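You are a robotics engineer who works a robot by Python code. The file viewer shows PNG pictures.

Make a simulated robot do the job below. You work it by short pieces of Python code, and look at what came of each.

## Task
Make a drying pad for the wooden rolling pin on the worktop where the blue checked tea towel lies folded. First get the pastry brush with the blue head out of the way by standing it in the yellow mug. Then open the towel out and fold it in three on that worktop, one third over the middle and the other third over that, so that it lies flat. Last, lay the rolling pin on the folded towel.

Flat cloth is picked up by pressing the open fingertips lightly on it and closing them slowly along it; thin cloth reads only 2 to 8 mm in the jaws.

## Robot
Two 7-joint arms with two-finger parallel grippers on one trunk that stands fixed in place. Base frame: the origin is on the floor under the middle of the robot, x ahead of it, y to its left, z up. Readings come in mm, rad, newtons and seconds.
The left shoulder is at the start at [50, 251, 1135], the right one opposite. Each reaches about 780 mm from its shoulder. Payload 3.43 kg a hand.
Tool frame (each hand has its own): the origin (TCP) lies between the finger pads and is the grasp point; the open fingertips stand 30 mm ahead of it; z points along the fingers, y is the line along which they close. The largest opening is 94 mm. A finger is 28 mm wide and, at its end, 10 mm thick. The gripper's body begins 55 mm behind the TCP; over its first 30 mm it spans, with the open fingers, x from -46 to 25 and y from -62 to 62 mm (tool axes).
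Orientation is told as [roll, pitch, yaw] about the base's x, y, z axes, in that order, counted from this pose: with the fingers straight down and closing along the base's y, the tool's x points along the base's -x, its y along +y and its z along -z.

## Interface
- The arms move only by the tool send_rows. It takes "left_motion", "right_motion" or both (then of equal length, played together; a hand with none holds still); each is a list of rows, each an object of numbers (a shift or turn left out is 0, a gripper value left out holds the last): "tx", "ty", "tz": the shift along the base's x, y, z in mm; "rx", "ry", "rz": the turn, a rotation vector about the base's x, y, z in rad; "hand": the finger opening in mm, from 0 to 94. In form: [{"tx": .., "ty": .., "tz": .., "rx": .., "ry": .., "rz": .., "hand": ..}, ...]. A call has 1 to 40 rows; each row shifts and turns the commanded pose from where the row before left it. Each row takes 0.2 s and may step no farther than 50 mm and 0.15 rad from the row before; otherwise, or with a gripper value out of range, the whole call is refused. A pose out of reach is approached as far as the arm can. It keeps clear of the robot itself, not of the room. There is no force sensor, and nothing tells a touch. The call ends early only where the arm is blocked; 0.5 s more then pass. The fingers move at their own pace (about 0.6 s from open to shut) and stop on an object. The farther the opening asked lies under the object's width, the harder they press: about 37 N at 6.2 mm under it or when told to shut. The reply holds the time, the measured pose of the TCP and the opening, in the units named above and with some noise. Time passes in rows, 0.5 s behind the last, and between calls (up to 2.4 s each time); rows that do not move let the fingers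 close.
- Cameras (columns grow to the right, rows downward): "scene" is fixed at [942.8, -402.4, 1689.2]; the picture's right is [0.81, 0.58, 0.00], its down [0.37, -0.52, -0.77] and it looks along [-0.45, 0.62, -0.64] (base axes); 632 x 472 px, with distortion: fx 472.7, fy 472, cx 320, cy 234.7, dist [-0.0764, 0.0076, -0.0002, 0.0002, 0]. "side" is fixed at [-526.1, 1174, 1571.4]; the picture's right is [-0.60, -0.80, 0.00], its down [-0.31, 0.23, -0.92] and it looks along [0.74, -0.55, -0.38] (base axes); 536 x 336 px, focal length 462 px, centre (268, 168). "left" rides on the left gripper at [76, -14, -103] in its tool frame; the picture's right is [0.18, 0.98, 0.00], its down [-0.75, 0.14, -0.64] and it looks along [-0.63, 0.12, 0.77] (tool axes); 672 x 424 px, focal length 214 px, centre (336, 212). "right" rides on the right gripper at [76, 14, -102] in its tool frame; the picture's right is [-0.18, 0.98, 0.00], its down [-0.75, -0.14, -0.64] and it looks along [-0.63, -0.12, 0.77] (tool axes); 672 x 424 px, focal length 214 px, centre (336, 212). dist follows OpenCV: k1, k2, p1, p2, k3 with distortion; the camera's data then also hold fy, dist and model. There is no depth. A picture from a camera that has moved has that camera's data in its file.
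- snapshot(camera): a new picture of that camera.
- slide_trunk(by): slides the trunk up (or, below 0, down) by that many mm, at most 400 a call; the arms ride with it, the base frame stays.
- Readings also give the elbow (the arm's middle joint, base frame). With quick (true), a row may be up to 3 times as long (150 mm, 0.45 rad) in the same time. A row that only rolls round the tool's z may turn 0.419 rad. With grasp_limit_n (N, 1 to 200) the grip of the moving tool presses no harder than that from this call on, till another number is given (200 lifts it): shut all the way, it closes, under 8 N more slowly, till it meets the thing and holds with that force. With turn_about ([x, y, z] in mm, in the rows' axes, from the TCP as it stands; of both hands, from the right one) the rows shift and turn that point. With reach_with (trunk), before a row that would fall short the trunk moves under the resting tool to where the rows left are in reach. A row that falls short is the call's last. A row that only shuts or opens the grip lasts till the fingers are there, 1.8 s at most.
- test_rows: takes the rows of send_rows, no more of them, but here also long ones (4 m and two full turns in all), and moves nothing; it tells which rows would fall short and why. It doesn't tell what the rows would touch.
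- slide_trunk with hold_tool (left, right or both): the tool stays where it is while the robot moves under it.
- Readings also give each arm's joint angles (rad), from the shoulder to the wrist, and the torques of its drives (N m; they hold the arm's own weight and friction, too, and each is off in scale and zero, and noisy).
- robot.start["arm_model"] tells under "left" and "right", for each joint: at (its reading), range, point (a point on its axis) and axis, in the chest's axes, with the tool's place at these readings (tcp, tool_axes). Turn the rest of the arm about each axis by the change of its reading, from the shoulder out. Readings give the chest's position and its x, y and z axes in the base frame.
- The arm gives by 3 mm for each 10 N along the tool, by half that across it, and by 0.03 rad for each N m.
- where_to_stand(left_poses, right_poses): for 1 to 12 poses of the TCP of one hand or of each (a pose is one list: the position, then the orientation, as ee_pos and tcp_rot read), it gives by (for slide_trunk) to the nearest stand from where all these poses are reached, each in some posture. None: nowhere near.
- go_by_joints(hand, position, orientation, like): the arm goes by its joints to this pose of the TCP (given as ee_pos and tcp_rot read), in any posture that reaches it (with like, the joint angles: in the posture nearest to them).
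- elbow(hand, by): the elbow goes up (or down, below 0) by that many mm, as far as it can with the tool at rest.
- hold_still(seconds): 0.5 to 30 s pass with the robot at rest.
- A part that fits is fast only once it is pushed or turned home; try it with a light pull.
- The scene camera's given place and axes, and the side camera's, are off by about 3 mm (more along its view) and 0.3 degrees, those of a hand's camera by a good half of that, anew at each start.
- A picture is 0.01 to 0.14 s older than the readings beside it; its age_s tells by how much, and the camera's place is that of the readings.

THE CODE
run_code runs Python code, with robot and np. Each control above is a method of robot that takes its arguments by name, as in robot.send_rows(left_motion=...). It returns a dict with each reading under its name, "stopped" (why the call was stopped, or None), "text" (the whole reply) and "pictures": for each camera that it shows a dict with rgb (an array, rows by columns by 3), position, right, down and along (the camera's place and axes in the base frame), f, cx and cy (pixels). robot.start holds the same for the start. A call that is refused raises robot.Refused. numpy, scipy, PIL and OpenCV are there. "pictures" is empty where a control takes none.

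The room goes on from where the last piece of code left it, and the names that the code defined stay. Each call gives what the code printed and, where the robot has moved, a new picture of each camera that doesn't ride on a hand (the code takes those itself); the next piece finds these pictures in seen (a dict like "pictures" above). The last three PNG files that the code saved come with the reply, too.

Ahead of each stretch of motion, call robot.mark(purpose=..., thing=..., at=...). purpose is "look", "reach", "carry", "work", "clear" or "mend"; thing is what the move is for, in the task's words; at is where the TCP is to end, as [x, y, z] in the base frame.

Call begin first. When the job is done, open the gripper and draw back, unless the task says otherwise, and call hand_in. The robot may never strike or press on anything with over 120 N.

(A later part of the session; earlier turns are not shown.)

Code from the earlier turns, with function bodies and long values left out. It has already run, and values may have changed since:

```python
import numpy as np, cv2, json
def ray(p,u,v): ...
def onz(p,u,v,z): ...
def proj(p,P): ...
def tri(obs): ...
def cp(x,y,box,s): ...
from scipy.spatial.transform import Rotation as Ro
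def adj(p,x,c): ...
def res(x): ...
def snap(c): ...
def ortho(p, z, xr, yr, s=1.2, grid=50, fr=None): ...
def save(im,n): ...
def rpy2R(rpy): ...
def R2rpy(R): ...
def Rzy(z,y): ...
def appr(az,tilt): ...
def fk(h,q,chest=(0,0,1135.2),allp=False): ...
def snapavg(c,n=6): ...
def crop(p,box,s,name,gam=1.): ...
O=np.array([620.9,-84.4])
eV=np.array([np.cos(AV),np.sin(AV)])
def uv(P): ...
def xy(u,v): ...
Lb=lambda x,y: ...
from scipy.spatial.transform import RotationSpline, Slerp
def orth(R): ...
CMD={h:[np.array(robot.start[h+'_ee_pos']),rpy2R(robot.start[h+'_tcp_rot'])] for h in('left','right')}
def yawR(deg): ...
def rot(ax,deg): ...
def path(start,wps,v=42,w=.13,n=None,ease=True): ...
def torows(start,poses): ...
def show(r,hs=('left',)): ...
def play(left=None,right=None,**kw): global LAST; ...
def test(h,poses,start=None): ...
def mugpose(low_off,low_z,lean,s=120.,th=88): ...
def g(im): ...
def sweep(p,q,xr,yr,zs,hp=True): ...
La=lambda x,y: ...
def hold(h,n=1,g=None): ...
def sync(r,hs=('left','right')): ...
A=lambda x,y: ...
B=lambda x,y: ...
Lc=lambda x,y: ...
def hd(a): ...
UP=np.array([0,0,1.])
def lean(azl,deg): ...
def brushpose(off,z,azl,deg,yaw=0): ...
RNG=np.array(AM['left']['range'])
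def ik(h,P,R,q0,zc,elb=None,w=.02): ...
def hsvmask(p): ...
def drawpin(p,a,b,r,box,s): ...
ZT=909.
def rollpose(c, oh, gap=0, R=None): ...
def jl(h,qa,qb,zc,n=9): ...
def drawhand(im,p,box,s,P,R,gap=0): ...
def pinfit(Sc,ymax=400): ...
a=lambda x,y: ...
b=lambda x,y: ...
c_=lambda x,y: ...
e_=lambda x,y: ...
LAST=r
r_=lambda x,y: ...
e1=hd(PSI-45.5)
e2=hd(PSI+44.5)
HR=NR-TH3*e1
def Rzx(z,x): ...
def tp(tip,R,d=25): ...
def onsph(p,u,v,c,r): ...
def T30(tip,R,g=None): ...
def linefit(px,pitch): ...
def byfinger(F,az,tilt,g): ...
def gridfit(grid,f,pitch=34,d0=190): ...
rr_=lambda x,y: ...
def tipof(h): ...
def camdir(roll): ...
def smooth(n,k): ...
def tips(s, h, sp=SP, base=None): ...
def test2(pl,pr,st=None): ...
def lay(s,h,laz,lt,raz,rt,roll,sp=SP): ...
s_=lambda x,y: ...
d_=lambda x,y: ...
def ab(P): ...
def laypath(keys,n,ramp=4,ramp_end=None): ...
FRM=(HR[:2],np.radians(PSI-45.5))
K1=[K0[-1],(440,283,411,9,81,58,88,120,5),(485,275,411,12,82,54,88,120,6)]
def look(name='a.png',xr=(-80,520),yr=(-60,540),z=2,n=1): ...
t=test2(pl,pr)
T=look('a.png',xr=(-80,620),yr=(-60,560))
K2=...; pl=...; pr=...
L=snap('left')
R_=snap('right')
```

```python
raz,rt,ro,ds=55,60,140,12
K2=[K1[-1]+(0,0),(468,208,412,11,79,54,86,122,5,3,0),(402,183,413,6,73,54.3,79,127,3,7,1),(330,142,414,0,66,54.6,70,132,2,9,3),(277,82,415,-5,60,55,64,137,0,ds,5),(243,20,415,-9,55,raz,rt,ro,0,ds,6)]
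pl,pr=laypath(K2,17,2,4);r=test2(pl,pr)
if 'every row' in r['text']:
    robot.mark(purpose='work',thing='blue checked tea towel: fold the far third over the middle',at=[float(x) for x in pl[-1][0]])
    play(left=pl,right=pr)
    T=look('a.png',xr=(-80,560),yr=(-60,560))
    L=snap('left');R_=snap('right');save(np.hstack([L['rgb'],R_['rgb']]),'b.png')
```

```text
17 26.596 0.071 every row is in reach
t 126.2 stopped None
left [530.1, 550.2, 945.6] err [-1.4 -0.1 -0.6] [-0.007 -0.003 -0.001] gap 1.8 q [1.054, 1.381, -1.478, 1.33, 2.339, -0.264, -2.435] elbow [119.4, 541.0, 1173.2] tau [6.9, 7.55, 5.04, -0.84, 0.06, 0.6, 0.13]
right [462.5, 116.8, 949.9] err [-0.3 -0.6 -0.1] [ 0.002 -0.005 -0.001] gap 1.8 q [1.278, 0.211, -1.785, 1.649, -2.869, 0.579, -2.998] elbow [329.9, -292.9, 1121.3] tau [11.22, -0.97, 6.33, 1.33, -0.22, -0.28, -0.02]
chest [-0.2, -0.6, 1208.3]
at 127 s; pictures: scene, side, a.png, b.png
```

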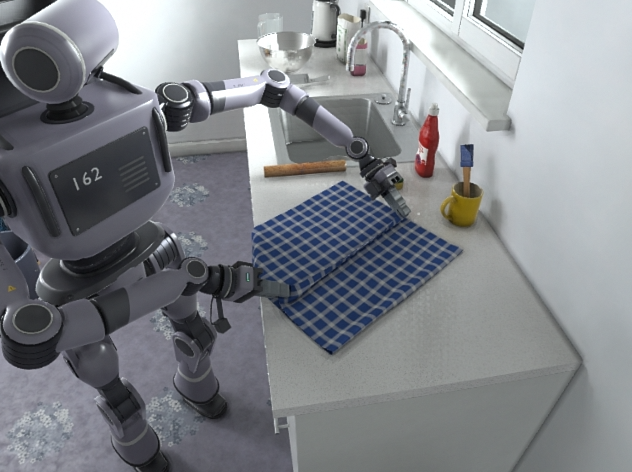

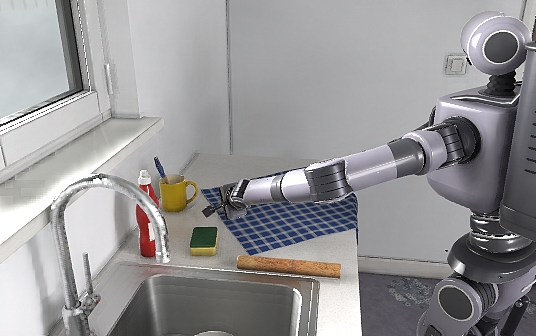

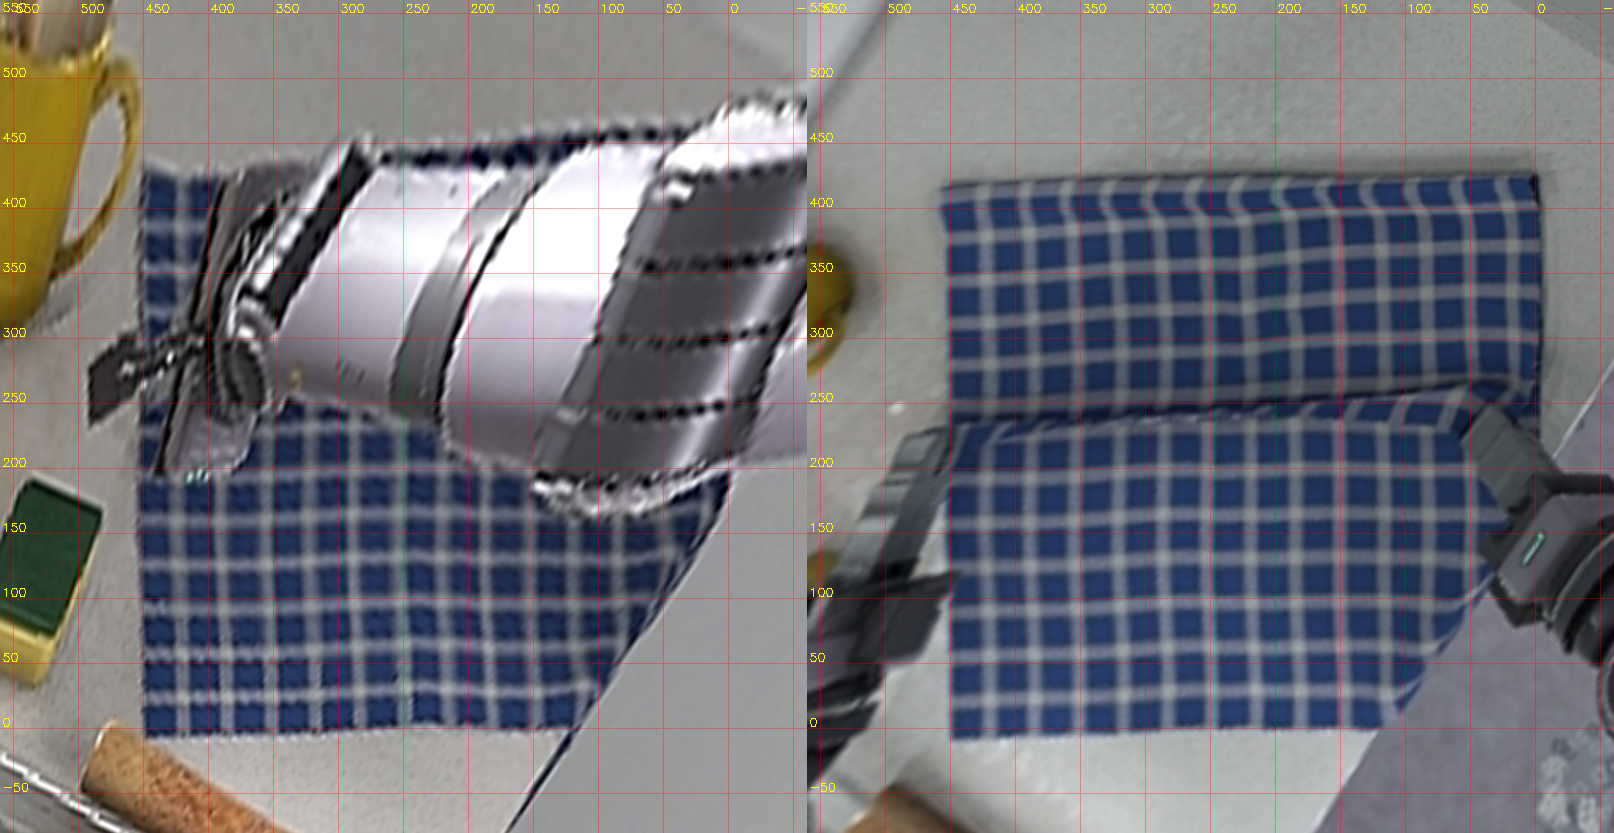

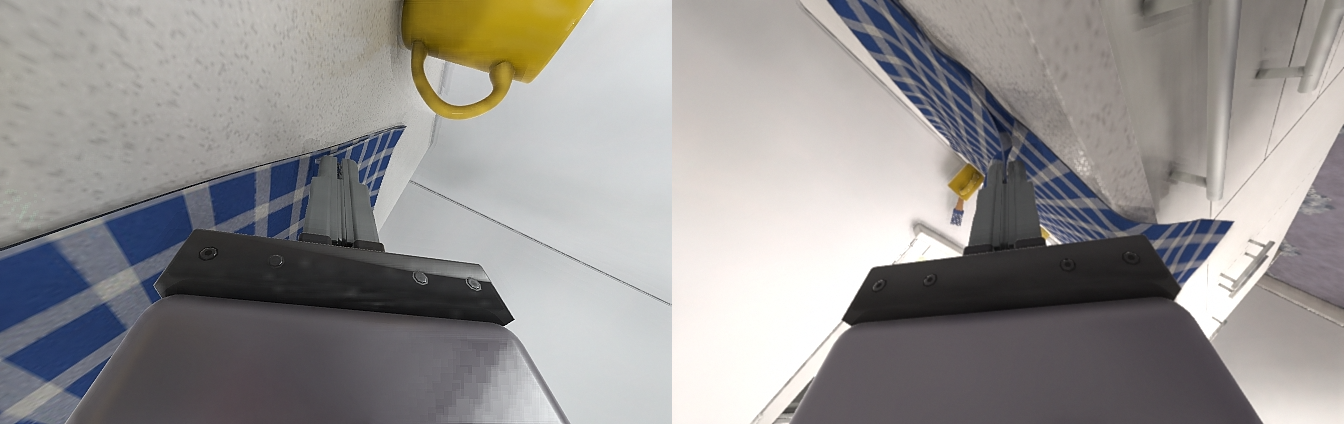

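```python
S=snapavg('scene',6);D=snapavg('side',6)
save(ortho(S,ZT+3,(-40,470),(-40,500),2.6,50,FRM),'a.png')
crop(S,(240,170,480,365),6,'b.png',1.0)
crop(D,(190,170,370,270),8,'c.png',1.0)
print(ab(tipof('left')),ab(tipof('right')))
```

```text
[243. 442.  20.] [255.  27.  26.]
at 127 s; pictures: a.png, b.png, c.png
```

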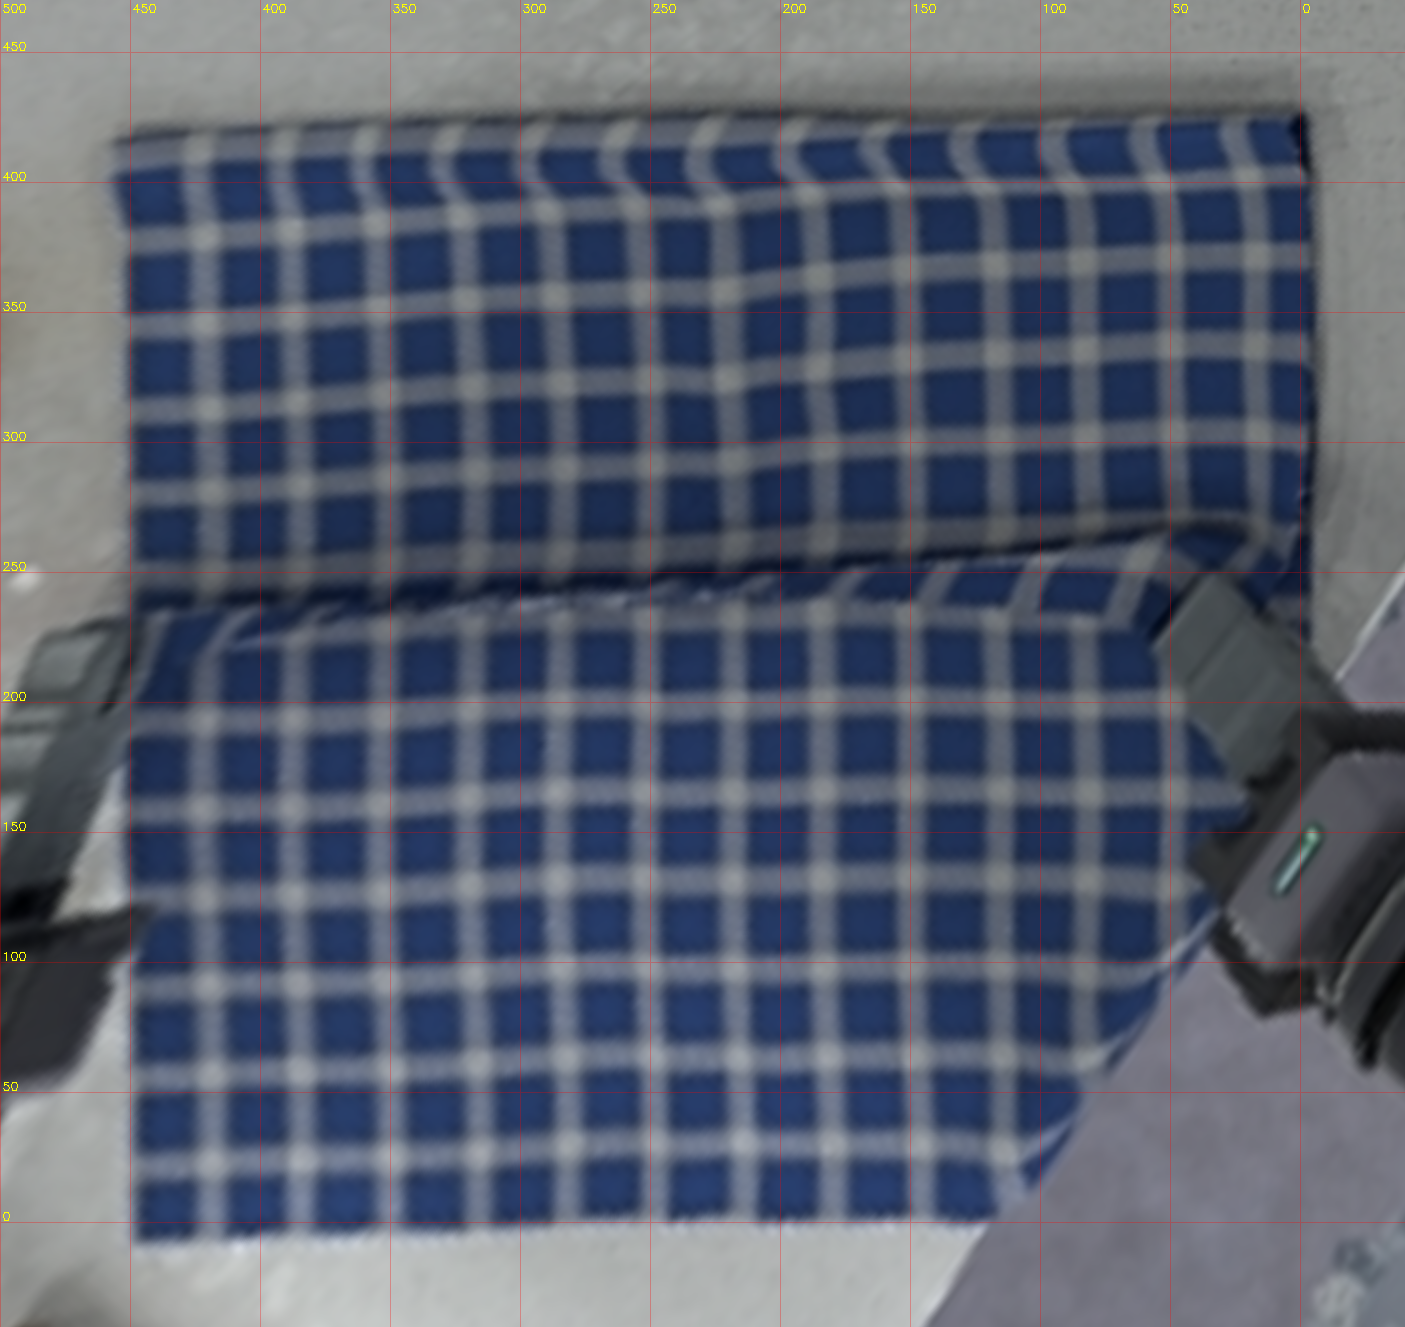

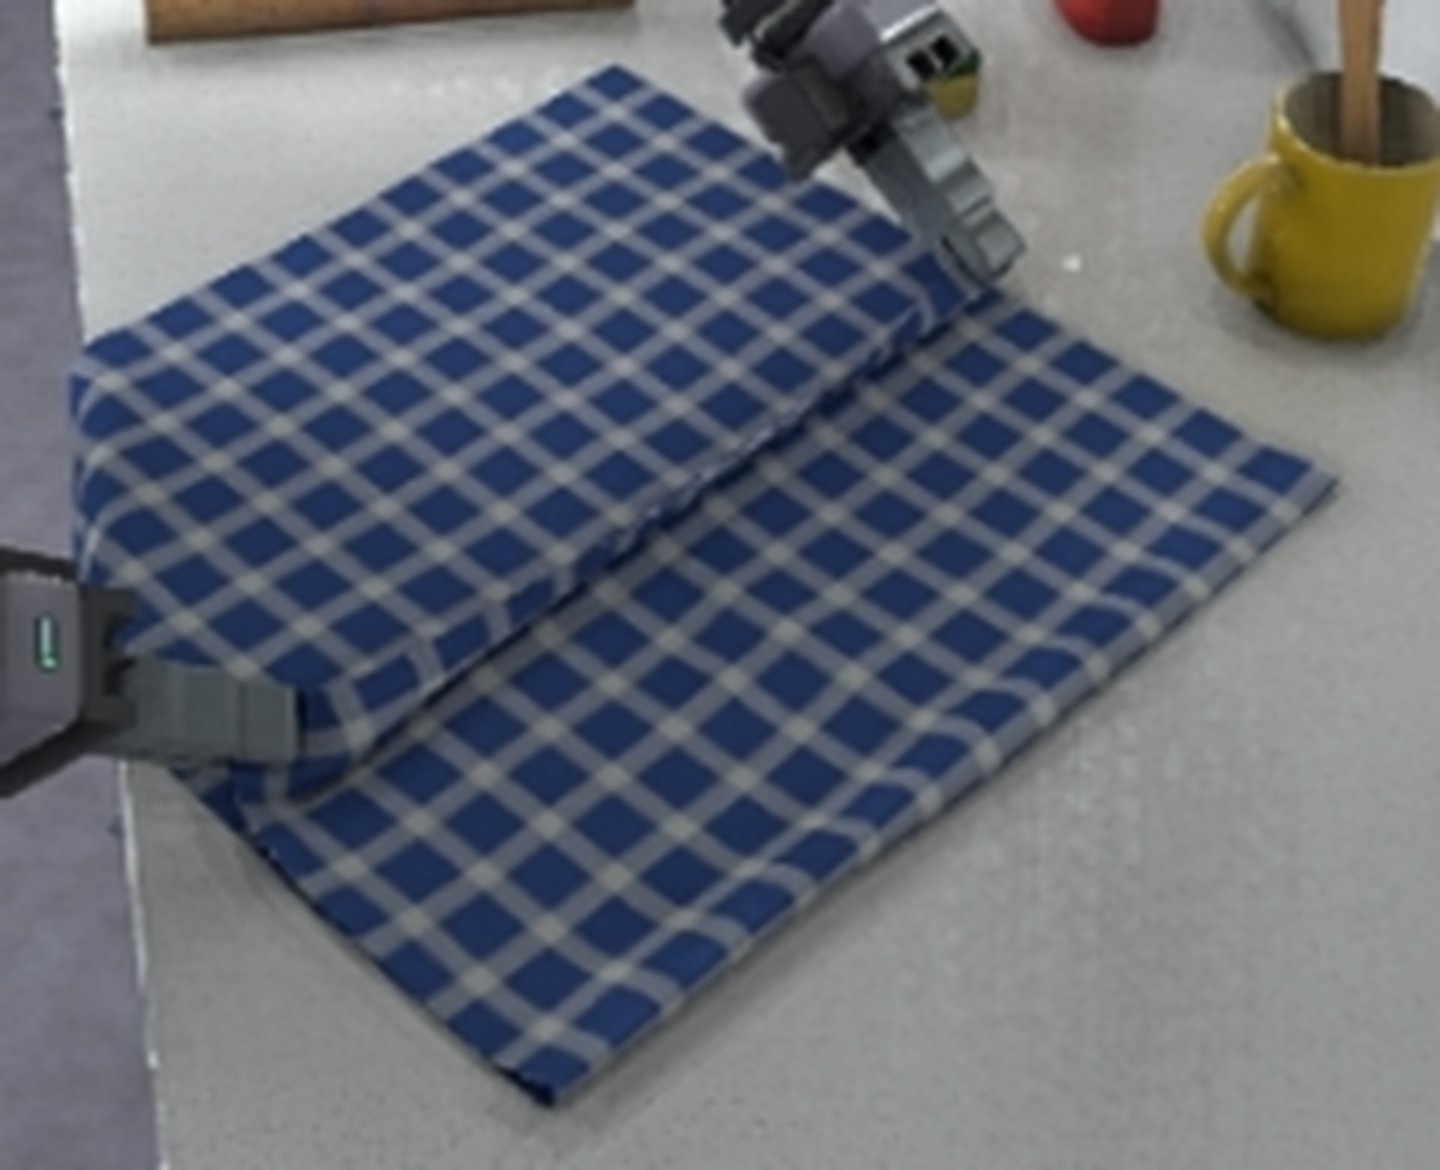

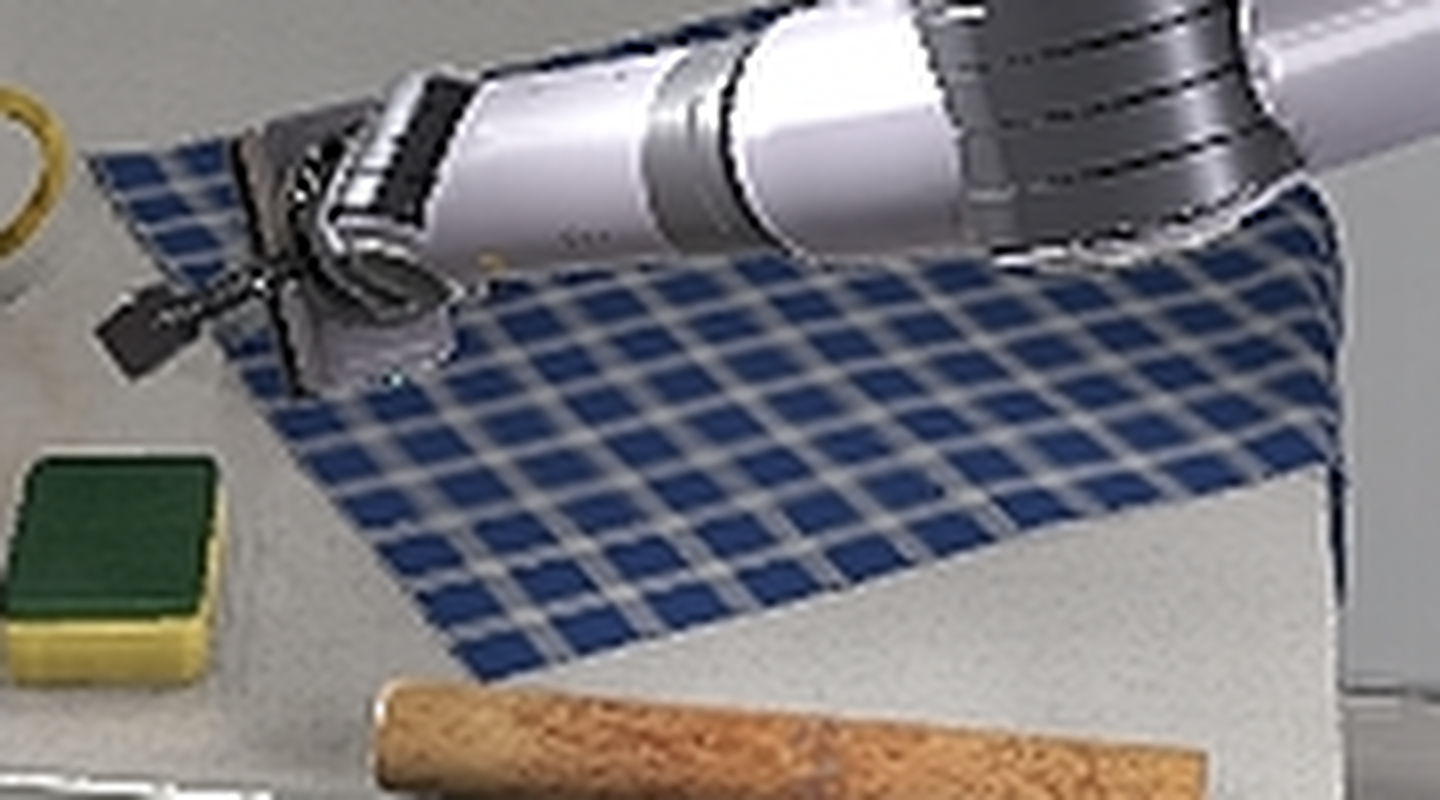

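```python
L=snapavg('left',5);R_=snapavg('right',5)
crop(R_,(150,0,430,240),5,'a.png',0.7)
crop(L,(230,100,430,250),7,'b.png',0.7)
crop(S,(265,205,425,315),9,'c.png',0.7)
```

```text
at 127 s; pictures: a.png, b.png, c.png
```

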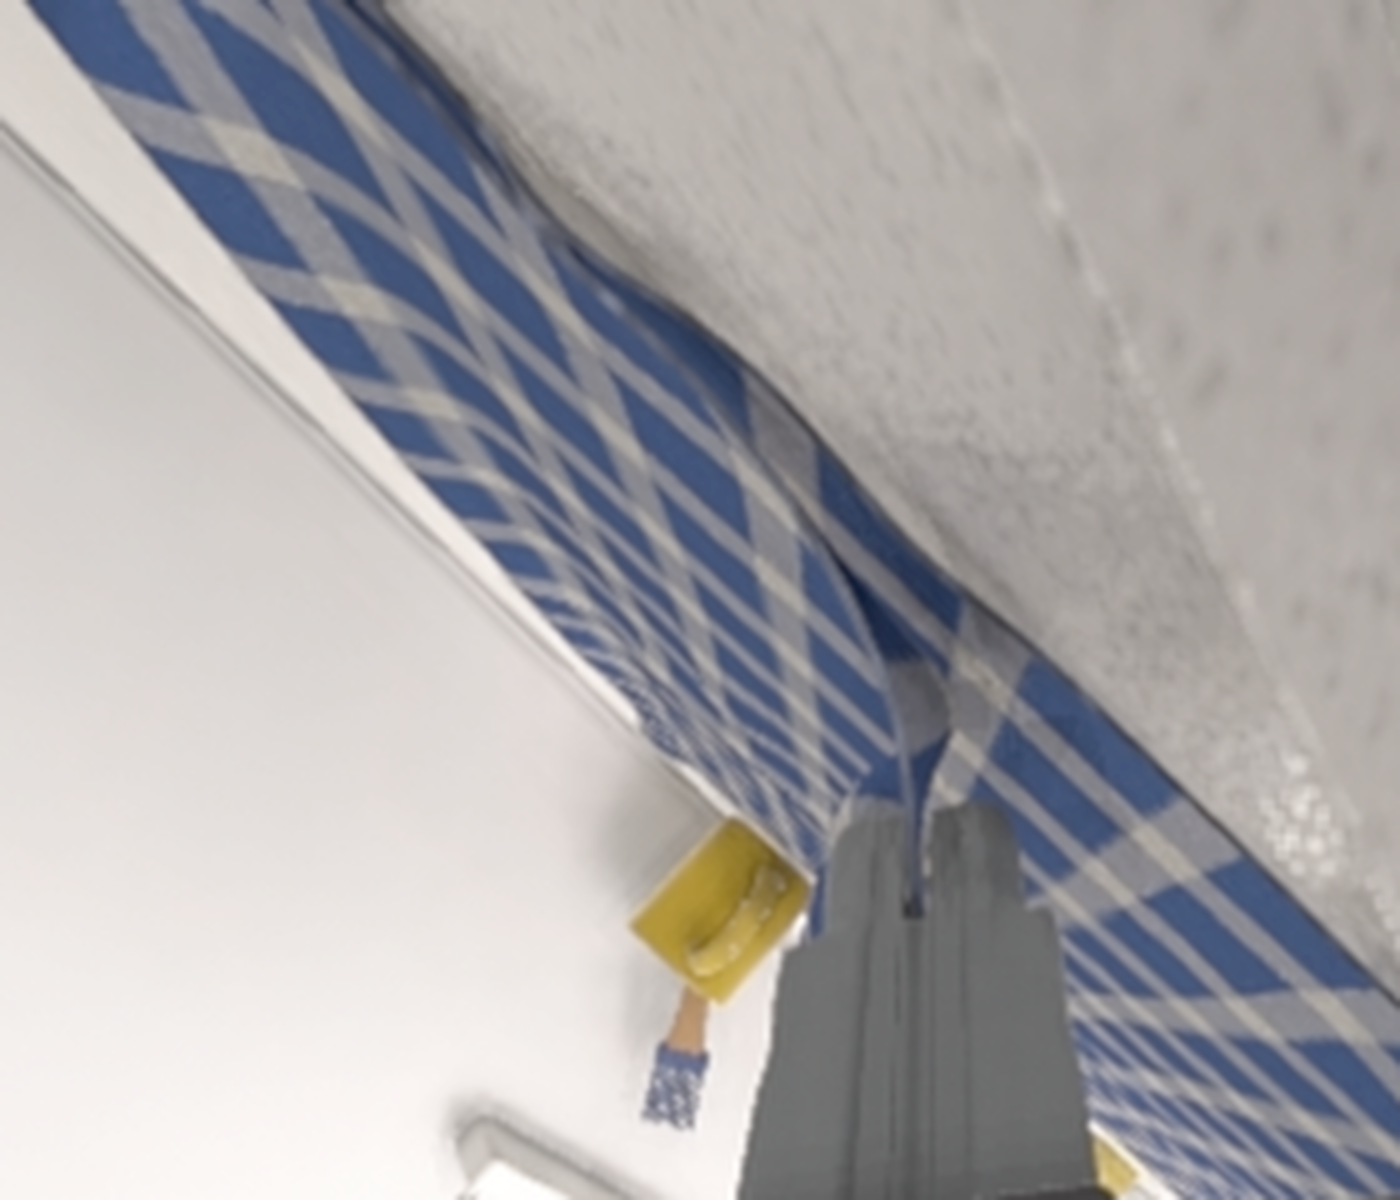

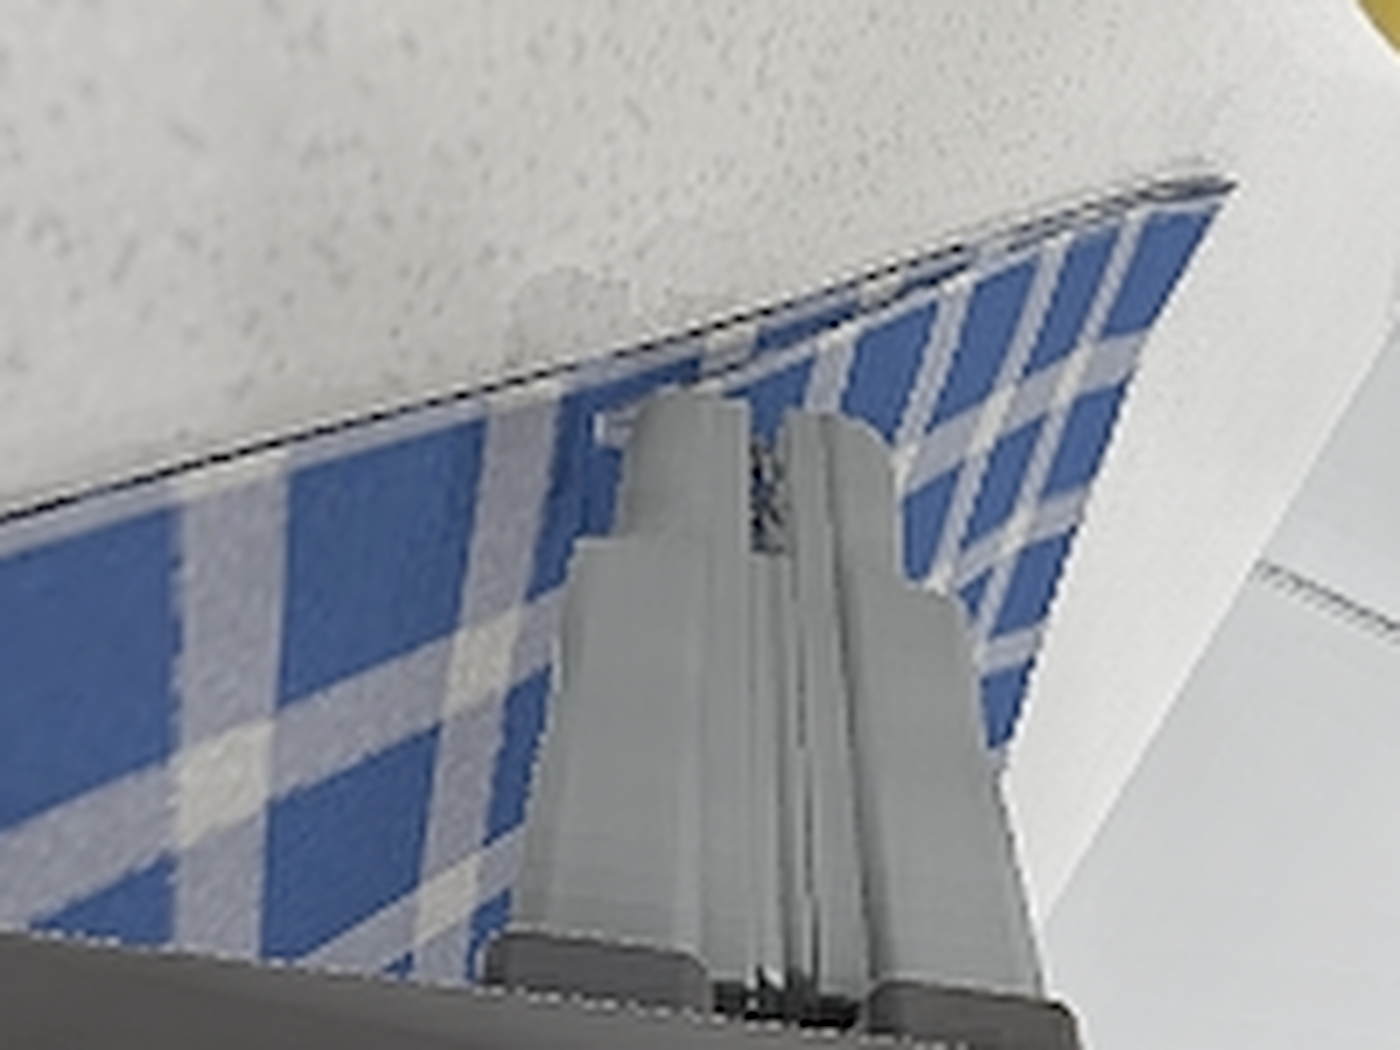

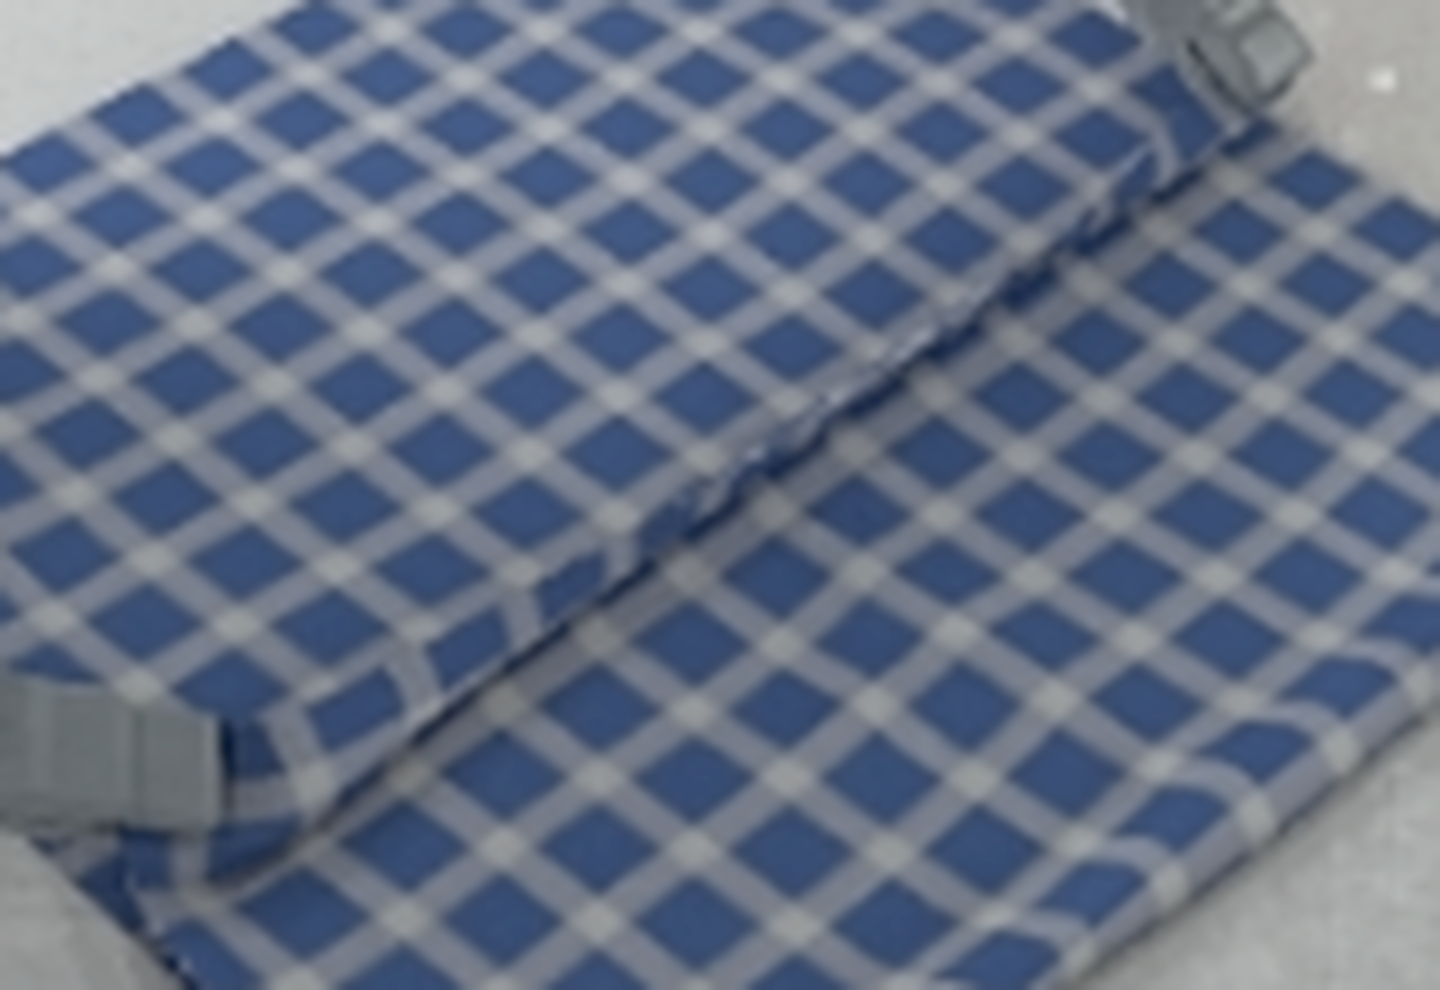

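```python
crop(R_,(420,120,672,330),5,'a.png',0.8)
crop(D,(330,180,400,300),10,'b.png',0.8)
import linecache
ks=[k for k in linecache.cache if 'robot.mark' in ''.join(linecache.cache[k][2])] 
print(len(ks),ks[-5:])
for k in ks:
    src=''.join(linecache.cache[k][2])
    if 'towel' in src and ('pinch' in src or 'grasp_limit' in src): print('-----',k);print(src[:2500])
```

```text
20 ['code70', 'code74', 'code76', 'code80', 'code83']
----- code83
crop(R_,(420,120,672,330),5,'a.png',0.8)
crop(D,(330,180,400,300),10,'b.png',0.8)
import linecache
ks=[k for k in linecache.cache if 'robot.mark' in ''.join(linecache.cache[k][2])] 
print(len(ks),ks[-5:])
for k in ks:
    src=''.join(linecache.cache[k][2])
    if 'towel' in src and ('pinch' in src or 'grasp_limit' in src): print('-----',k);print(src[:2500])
at 127 s; pictures: a.png, b.png
```

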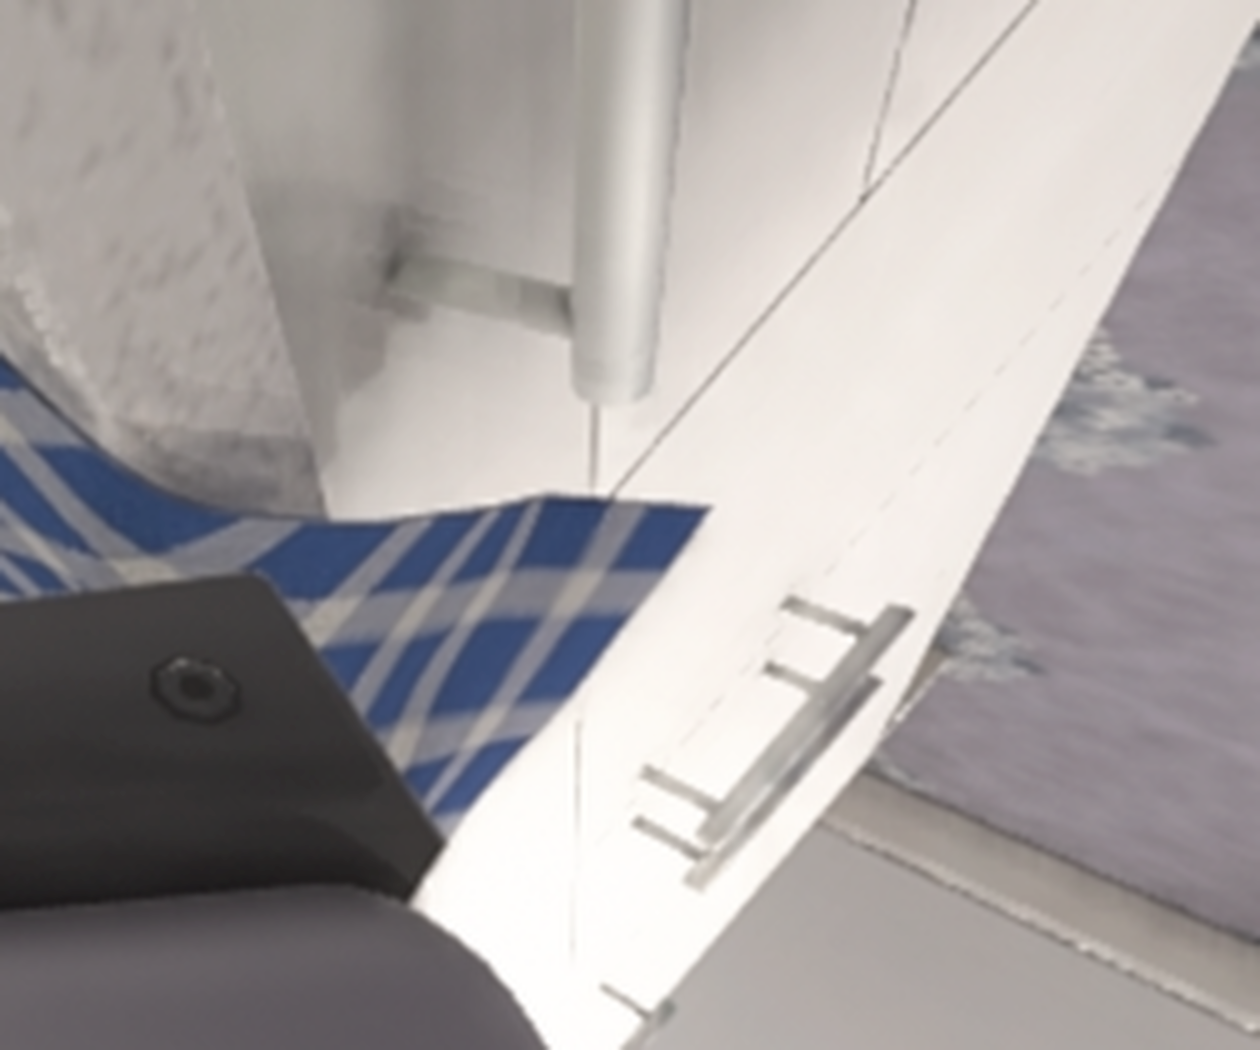

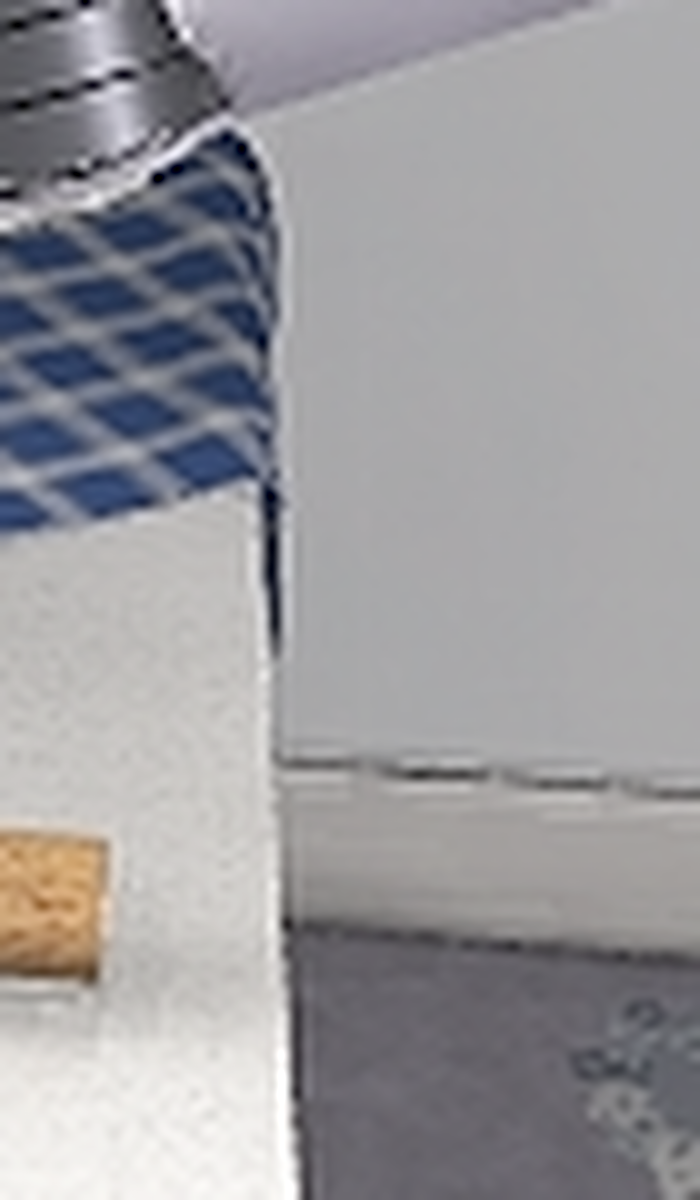

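```python
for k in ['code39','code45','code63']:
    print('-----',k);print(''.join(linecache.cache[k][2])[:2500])
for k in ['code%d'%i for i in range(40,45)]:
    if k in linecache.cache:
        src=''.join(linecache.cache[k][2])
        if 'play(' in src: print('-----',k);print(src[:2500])
def onv(p,u_,v_,v0):
    o,d=ray(p,u_,v_);k=(v0-(o[:2]-O)@eV)/(d[:2]@eV);return o+k*d
bx=(420,120,672,330)
for nm,px in [('corner',(713,508)),('kink',(548,494)),('edge330',(328,521)),('hem',(470,805))]:
    for v0 in(-5,-12,-20):
        P=onv(R_,*cp(*px,bx,5),v0);print(nm,v0,P.round(),uv(P))
print(tri([(R_,*cp(713,508,bx,5)),(D,*cp(277,665,(330,180,400,300),10))]))
for nm,px,v0 in [('post foot',(395,268),20),('post foot',(395,268),28),('bar end',(613,385),-10),('bar end',(613,385),-3),('counter low edge',(290,370),0),('counter top edge',(50,340),0)]:
    P=onv(R_,*cp(*px,bx,5),v0);print(nm,v0,P.round(),uv(P))
print(RNG)
```

```text
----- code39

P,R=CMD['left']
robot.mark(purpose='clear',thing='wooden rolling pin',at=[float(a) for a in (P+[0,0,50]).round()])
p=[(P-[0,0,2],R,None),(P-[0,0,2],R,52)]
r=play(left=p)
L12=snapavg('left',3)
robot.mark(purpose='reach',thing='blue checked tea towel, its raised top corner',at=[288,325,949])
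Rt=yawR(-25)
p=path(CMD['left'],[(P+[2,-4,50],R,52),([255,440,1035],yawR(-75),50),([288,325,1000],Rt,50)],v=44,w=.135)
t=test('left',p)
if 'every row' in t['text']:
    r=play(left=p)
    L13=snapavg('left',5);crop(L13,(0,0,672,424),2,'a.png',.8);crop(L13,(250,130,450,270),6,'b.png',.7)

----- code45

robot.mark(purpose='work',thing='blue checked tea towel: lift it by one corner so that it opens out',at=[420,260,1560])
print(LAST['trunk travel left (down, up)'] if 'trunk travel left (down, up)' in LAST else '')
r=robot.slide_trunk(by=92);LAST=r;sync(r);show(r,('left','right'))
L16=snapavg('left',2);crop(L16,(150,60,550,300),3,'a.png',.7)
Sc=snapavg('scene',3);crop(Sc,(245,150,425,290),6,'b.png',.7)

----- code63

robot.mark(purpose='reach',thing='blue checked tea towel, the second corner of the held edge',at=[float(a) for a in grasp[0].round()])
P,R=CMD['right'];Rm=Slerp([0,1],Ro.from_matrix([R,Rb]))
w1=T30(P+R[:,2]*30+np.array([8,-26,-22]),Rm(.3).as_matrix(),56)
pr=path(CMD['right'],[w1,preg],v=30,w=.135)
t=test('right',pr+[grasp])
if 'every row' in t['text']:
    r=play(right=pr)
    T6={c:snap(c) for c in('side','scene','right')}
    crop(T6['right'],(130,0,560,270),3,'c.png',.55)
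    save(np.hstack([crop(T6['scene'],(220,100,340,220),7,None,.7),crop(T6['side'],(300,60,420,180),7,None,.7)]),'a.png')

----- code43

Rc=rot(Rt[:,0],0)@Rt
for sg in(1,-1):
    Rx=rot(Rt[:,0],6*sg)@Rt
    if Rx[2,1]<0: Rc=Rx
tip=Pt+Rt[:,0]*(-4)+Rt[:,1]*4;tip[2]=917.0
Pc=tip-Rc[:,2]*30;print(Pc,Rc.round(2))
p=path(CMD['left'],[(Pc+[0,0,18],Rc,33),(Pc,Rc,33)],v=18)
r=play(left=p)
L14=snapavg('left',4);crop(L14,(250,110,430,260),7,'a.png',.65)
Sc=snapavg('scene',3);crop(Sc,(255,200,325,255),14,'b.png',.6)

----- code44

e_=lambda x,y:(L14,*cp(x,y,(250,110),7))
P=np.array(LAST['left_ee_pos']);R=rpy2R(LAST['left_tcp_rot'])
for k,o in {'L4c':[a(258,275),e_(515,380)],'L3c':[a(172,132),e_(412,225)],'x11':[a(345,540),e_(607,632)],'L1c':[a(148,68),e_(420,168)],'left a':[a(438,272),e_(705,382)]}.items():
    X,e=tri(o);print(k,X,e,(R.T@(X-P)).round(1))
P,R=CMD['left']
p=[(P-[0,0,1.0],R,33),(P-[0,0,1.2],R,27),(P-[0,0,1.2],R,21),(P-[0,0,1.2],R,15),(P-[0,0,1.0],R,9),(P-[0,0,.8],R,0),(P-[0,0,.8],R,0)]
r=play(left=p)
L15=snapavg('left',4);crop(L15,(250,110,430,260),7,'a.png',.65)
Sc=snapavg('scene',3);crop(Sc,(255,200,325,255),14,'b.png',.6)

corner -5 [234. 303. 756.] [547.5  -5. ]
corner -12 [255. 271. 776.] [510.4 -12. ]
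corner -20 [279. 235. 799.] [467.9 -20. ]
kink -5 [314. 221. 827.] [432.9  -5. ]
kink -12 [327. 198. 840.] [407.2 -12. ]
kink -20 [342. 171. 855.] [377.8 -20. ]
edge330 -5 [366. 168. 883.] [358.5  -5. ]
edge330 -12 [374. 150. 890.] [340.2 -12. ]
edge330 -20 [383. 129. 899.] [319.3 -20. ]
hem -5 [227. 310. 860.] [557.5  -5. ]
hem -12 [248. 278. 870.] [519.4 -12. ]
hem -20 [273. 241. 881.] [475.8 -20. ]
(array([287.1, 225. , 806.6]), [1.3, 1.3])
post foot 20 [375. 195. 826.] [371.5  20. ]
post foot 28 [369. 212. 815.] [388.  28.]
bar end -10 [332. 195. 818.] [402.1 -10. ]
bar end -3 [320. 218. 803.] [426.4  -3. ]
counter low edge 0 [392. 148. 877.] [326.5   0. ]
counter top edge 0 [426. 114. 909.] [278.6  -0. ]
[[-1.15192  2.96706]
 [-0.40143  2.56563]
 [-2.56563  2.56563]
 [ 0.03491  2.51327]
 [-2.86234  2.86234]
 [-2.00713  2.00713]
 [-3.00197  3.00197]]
at 127 s; pictures: none, as the robot has not moved
```

```python
def st(s,t,h): return HR+e1*s+e2*t+UP*(h+ZT-HR[2])
print(HR,st(0,0,0))
def UV(u,v,z): return np.r_[xy(u,v),z]
def Rr(az,pitch,rho):
    z=appr(az,90+pitch);u0=UP-z*z[2];u0/=np.linalg.norm(u0);r0=np.cross(z,u0);r=np.radians(rho)
    return Rzx(z,-(np.cos(r)*u0+np.sin(r)*r0))
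def Rl_(azc,tilt,azt=None):
    # closing axis toward azimuth azc, camera on its left, fingers leaned by tilt toward azimuth azt
    R0=Rzx(-UP,hd(azc+90));azt=azc if azt is None else azt
    return rot(hd(azt-90),tilt)@R0
print(Rl_(-9,55).round(2),'\n',CMD['left'][1].round(2))
q=np.array(LAST['right_joint angles'])
RK=[('pre',UV(430,-62,785),(92,22,0)),('grasp',UV(470,-12,828),(92,22,0)),('a',st(28,42,-35),(90,15,30)),('b',st(35,22,40),(85,8,75)),('c',st(80,16,120),(77,6,115)),('d',st(150,16,172),(68,5,150)),('e',st(230,16,180),(58,0,178)),('f',st(310,16,150),(50,-10,200)),('g',st(365,16,95),(46,-20,220)),('h',st(412,16,25),(44,-28,235))]
for zc in(1208,1128):
    q=np.array(LAST['right_joint angles']);print('zc',zc)
    for nm,tip,o in RK:
        P,R,_=T30(tip,Rr(*o));q,e,el=ik('right',P,R,q,zc,elb=(0.2,-1,-.5));print(nm,q.round(2),round(e,1),el.round())
LK=[('pinch',st(17,417,0),(-34.5,0)),('a',st(50,410,60),(-30,0)),('b',st(120,409,140),(-22,5,10)),('c',st(200,409,155),(-12,12,15)),('d',st(280,409,120),(-2,20,18)),('e',st(355,409,15),(8,28,20)),('f',st(400,415,15),(8,36,20))]
for zc in(1208,1128):
    q=np.array(LAST['left_joint angles']);print('zc',zc)
    for nm,tip,o in LK:
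        P,R,_=T30(tip,Rl_(*o));q,e,el=ik('left',P,R,q,zc,elb=(-.3,1,0));print(nm,q.round(2),round(e,1),el.round(),'cam',ab(P+R@np.array([76,-14,-103])))
```

```text
[222.90013215 167.55506014 909.        ] [222.90013215 167.55506014 909.        ]
[[ 0.16  0.57  0.81]
 [ 0.99 -0.09 -0.13]
 [ 0.    0.82 -0.57]] 
 [[ 0.16  0.57  0.81]
 [ 0.99 -0.09 -0.13]
 [ 0.    0.82 -0.57]]
zc 1208
pre [ 0.44 -0.32 -1.74  0.14 -2.84 -1.45 -2.75] 9.8 [ 165. -139.  957.]
grasp [ 0.5  -0.38 -1.71  0.26 -2.84 -1.27 -2.74] 7.5 [ 176. -122.  971.]
a [ 0.53  0.09 -1.64  1.21 -2.84 -0.71 -2.35] 0.0 [ 200. -259.  951.]
b [ 0.51  0.29 -1.48  1.74 -2.84 -0.21 -1.6 ] 0.0 [ 194. -318.  955.]
c [ 0.49  0.31 -1.27  1.99 -2.84  0.13 -0.87] 0.0 [ 191. -324.  955.]
d [ 0.54  0.26 -1.09  2.02 -2.84  0.34 -0.2 ] 0.0 [ 207. -310.  962.]
e [ 0.6   0.2  -0.97  1.93 -2.84  0.51  0.3 ] 0.0 [ 226. -293.  970.]
f [ 0.8   0.21 -1.03  1.73 -2.84  0.6   0.85] 0.0 [ 268. -297. 1010.]
g [ 1.    0.22 -1.23  1.48 -2.74  0.57  1.33] 0.0 [ 302. -297. 1054.]
h [ 1.01  0.11 -1.25  1.13 -2.5   0.49  1.34] 0.0 [ 306. -264. 1056.]
zc 1128
pre [ 0.55  0.05 -1.66  0.99 -2.84 -1.01 -2.82] 0.0 [ 204. -245.  872.]
grasp [ 0.59 -0.09 -1.62  0.97 -2.84 -0.87 -2.79] 0.0 [ 212. -204.  882.]
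a [ 0.58  0.19 -1.55  1.55 -2.84 -0.44 -2.32] 0.0 [ 212. -288.  880.]
b [ 0.57  0.3  -1.4   1.97 -2.84  0.03 -1.51] 0.0 [ 209. -320.  886.]
c [ 0.62  0.27 -1.21  2.15 -2.84  0.38 -0.72] 0.0 [ 225. -312.  894.]
d [ 0.75  0.23 -1.08  2.13 -2.84  0.55  0.  ] 0.0 [ 258. -302.  920.]
e [ 0.9   0.23 -1.04  2.01 -2.84  0.67  0.59] 0.0 [ 286. -303.  953.]
f [ 1.12  0.28 -1.17  1.8  -2.75  0.71  1.11] 0.0 [ 316. -315. 1009.]
g [ 1.14  0.22 -1.18  1.57 -2.59  0.73  1.29] 0.0 [ 321. -299. 1012.]
h [ 1.13  0.14 -1.2   1.27 -2.43  0.67  1.35] 0.0 [ 322. -275. 1008.]
zc 1208
pinch [ 2.15  1.66 -2.36  1.62  1.51 -1.36 -2.18] 0.0 [  48.  549. 1190.] cam [ 32.5 492.7 133. ]
a [ 1.2   1.56 -1.26  1.6   1.57 -1.51 -2.05] 0.0 [  72.  549. 1206.] cam [ 59.5 486.7 193. ]
b [ 1.91  1.38 -1.78  1.46  1.6  -1.62 -1.88] 0.0 [ 124.  539. 1229.] cam [107.9 481.8 275. ]
c [ 1.82  1.18 -1.69  1.28  1.55 -1.51 -1.69] 0.0 [ 177.  519. 1238.] cam [160.4 471.9 289.7]
d [ 1.65  1.01 -1.6   1.11  1.45 -1.3  -1.49] 0.0 [ 225.  492. 1221.] cam [212.5 457.7 249.4]
e [ 1.37  0.75 -1.51  0.78  1.31 -0.97 -1.33] 0.0 [ 276.  440. 1164.] cam [262.4 441.6 133.4]
f [ 1.36  0.61 -1.51  0.54  1.29 -0.8  -1.38] 0.0 [ 300.  404. 1155.] cam [294.  439.1 123.8]
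zc 1128
pinch [ 1.56  1.67 -1.56  1.66  1.57 -1.57 -2.18] 0.0 [  42.  549. 1128.] cam [ 32.5 492.7 133. ]
a [ 2.7   1.53 -2.55  1.58  1.61 -1.73 -2.06] 0.0 [  75.  548. 1143.] cam [ 59.5 486.7 193. ]
b [ 2.2   1.29 -1.91  1.36  1.66 -1.79 -1.91] 0.0 [ 134.  532. 1181.] cam [107.9 481.8 275. ]
c [ 2.05  1.1  -1.77  1.17  1.61 -1.67 -1.73] 0.0 [ 187.  508. 1194.] cam [160.4 471.9 289.7]
d [ 1.86  0.96 -1.67  1.03  1.51 -1.44 -1.54] 0.0 [ 230.  483. 1178.] cam [212.5 457.7 249.4]
e [ 1.55  0.8  -1.56  0.85  1.36 -1.11 -1.33] 0.0 [ 272.  450. 1123.] cam [262.4 441.6 133.4]
f [ 1.52  0.68 -1.55  0.68  1.31 -0.94 -1.34] 0.0 [ 294.  422. 1115.] cam [294.  439.1 123.8]
at 127 s; pictures: none, as the robot has not moved
```

```python
RL0,RR0=CMD['left'][1],CMD['right'][1]
DZ=80
def up(p): return (p[0]+UP*DZ,p[1],p[2])
pull_l=[T30(st(236,442,20.5),RL0),T30(st(226,442,21),RL0),T30(st(221,442,21.5),RL0)]
pull_r=[T30(st(251,26,26),RR0),T30(st(246,25,26),RR0),T30(st(243,24,26),RR0)]
Rg=Rr(92,22,0);Rp=Rl_(-34.5,0)
Sr=Slerp([0,1],Ro.from_matrix([RR0,Rg]));Sl=Slerp([0,1],Ro.from_matrix([RL0,Rp]))
wl=[T30(st(192,442,34),RL0,14),T30(st(110,432,95),Sl(.45).as_matrix(),42),T30(st(17,417,45+DZ),Rp,42)]
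wr=[T30(st(230,-6,38),RR0,14),T30(UV(318,-62,945),Sr(.35).as_matrix(),52),T30(UV(385,-74,900),Sr(.75).as_matrix(),52),T30(UV(428,-64,785+DZ),Rg,52)]
flipR=[up(T30(tip,Rr(*o))) for nm,tip,o in RK[1:]]
flipL=[up(T30(tip,Rl_(*o))) for nm,tip,o in LK]
print(robot.test_rows(right_motion=torows(CMD['right'],pull_r+wr+flipR))['text'])
print(robot.test_rows(left_motion=torows(CMD['left'],pull_l+wl+flipL))['text'])
print(Ro.from_matrix(Rg@RR0.T).magnitude(),Ro.from_matrix(Rp@RL0.T).magnitude())
```

```text
right hand would fall short: row 4, 5, 6 (row 4: joint 5, 7 at its end (1 is at the shoulder); short by 12.0 mm and 0.017 rad; another posture of the arm reaches the last pose; with reach_with the robot looks for a place from which the rows are in reach)
every row is in reach
1.446854768054849 1.050736926363681
at 127 s; pictures: scene, side
```

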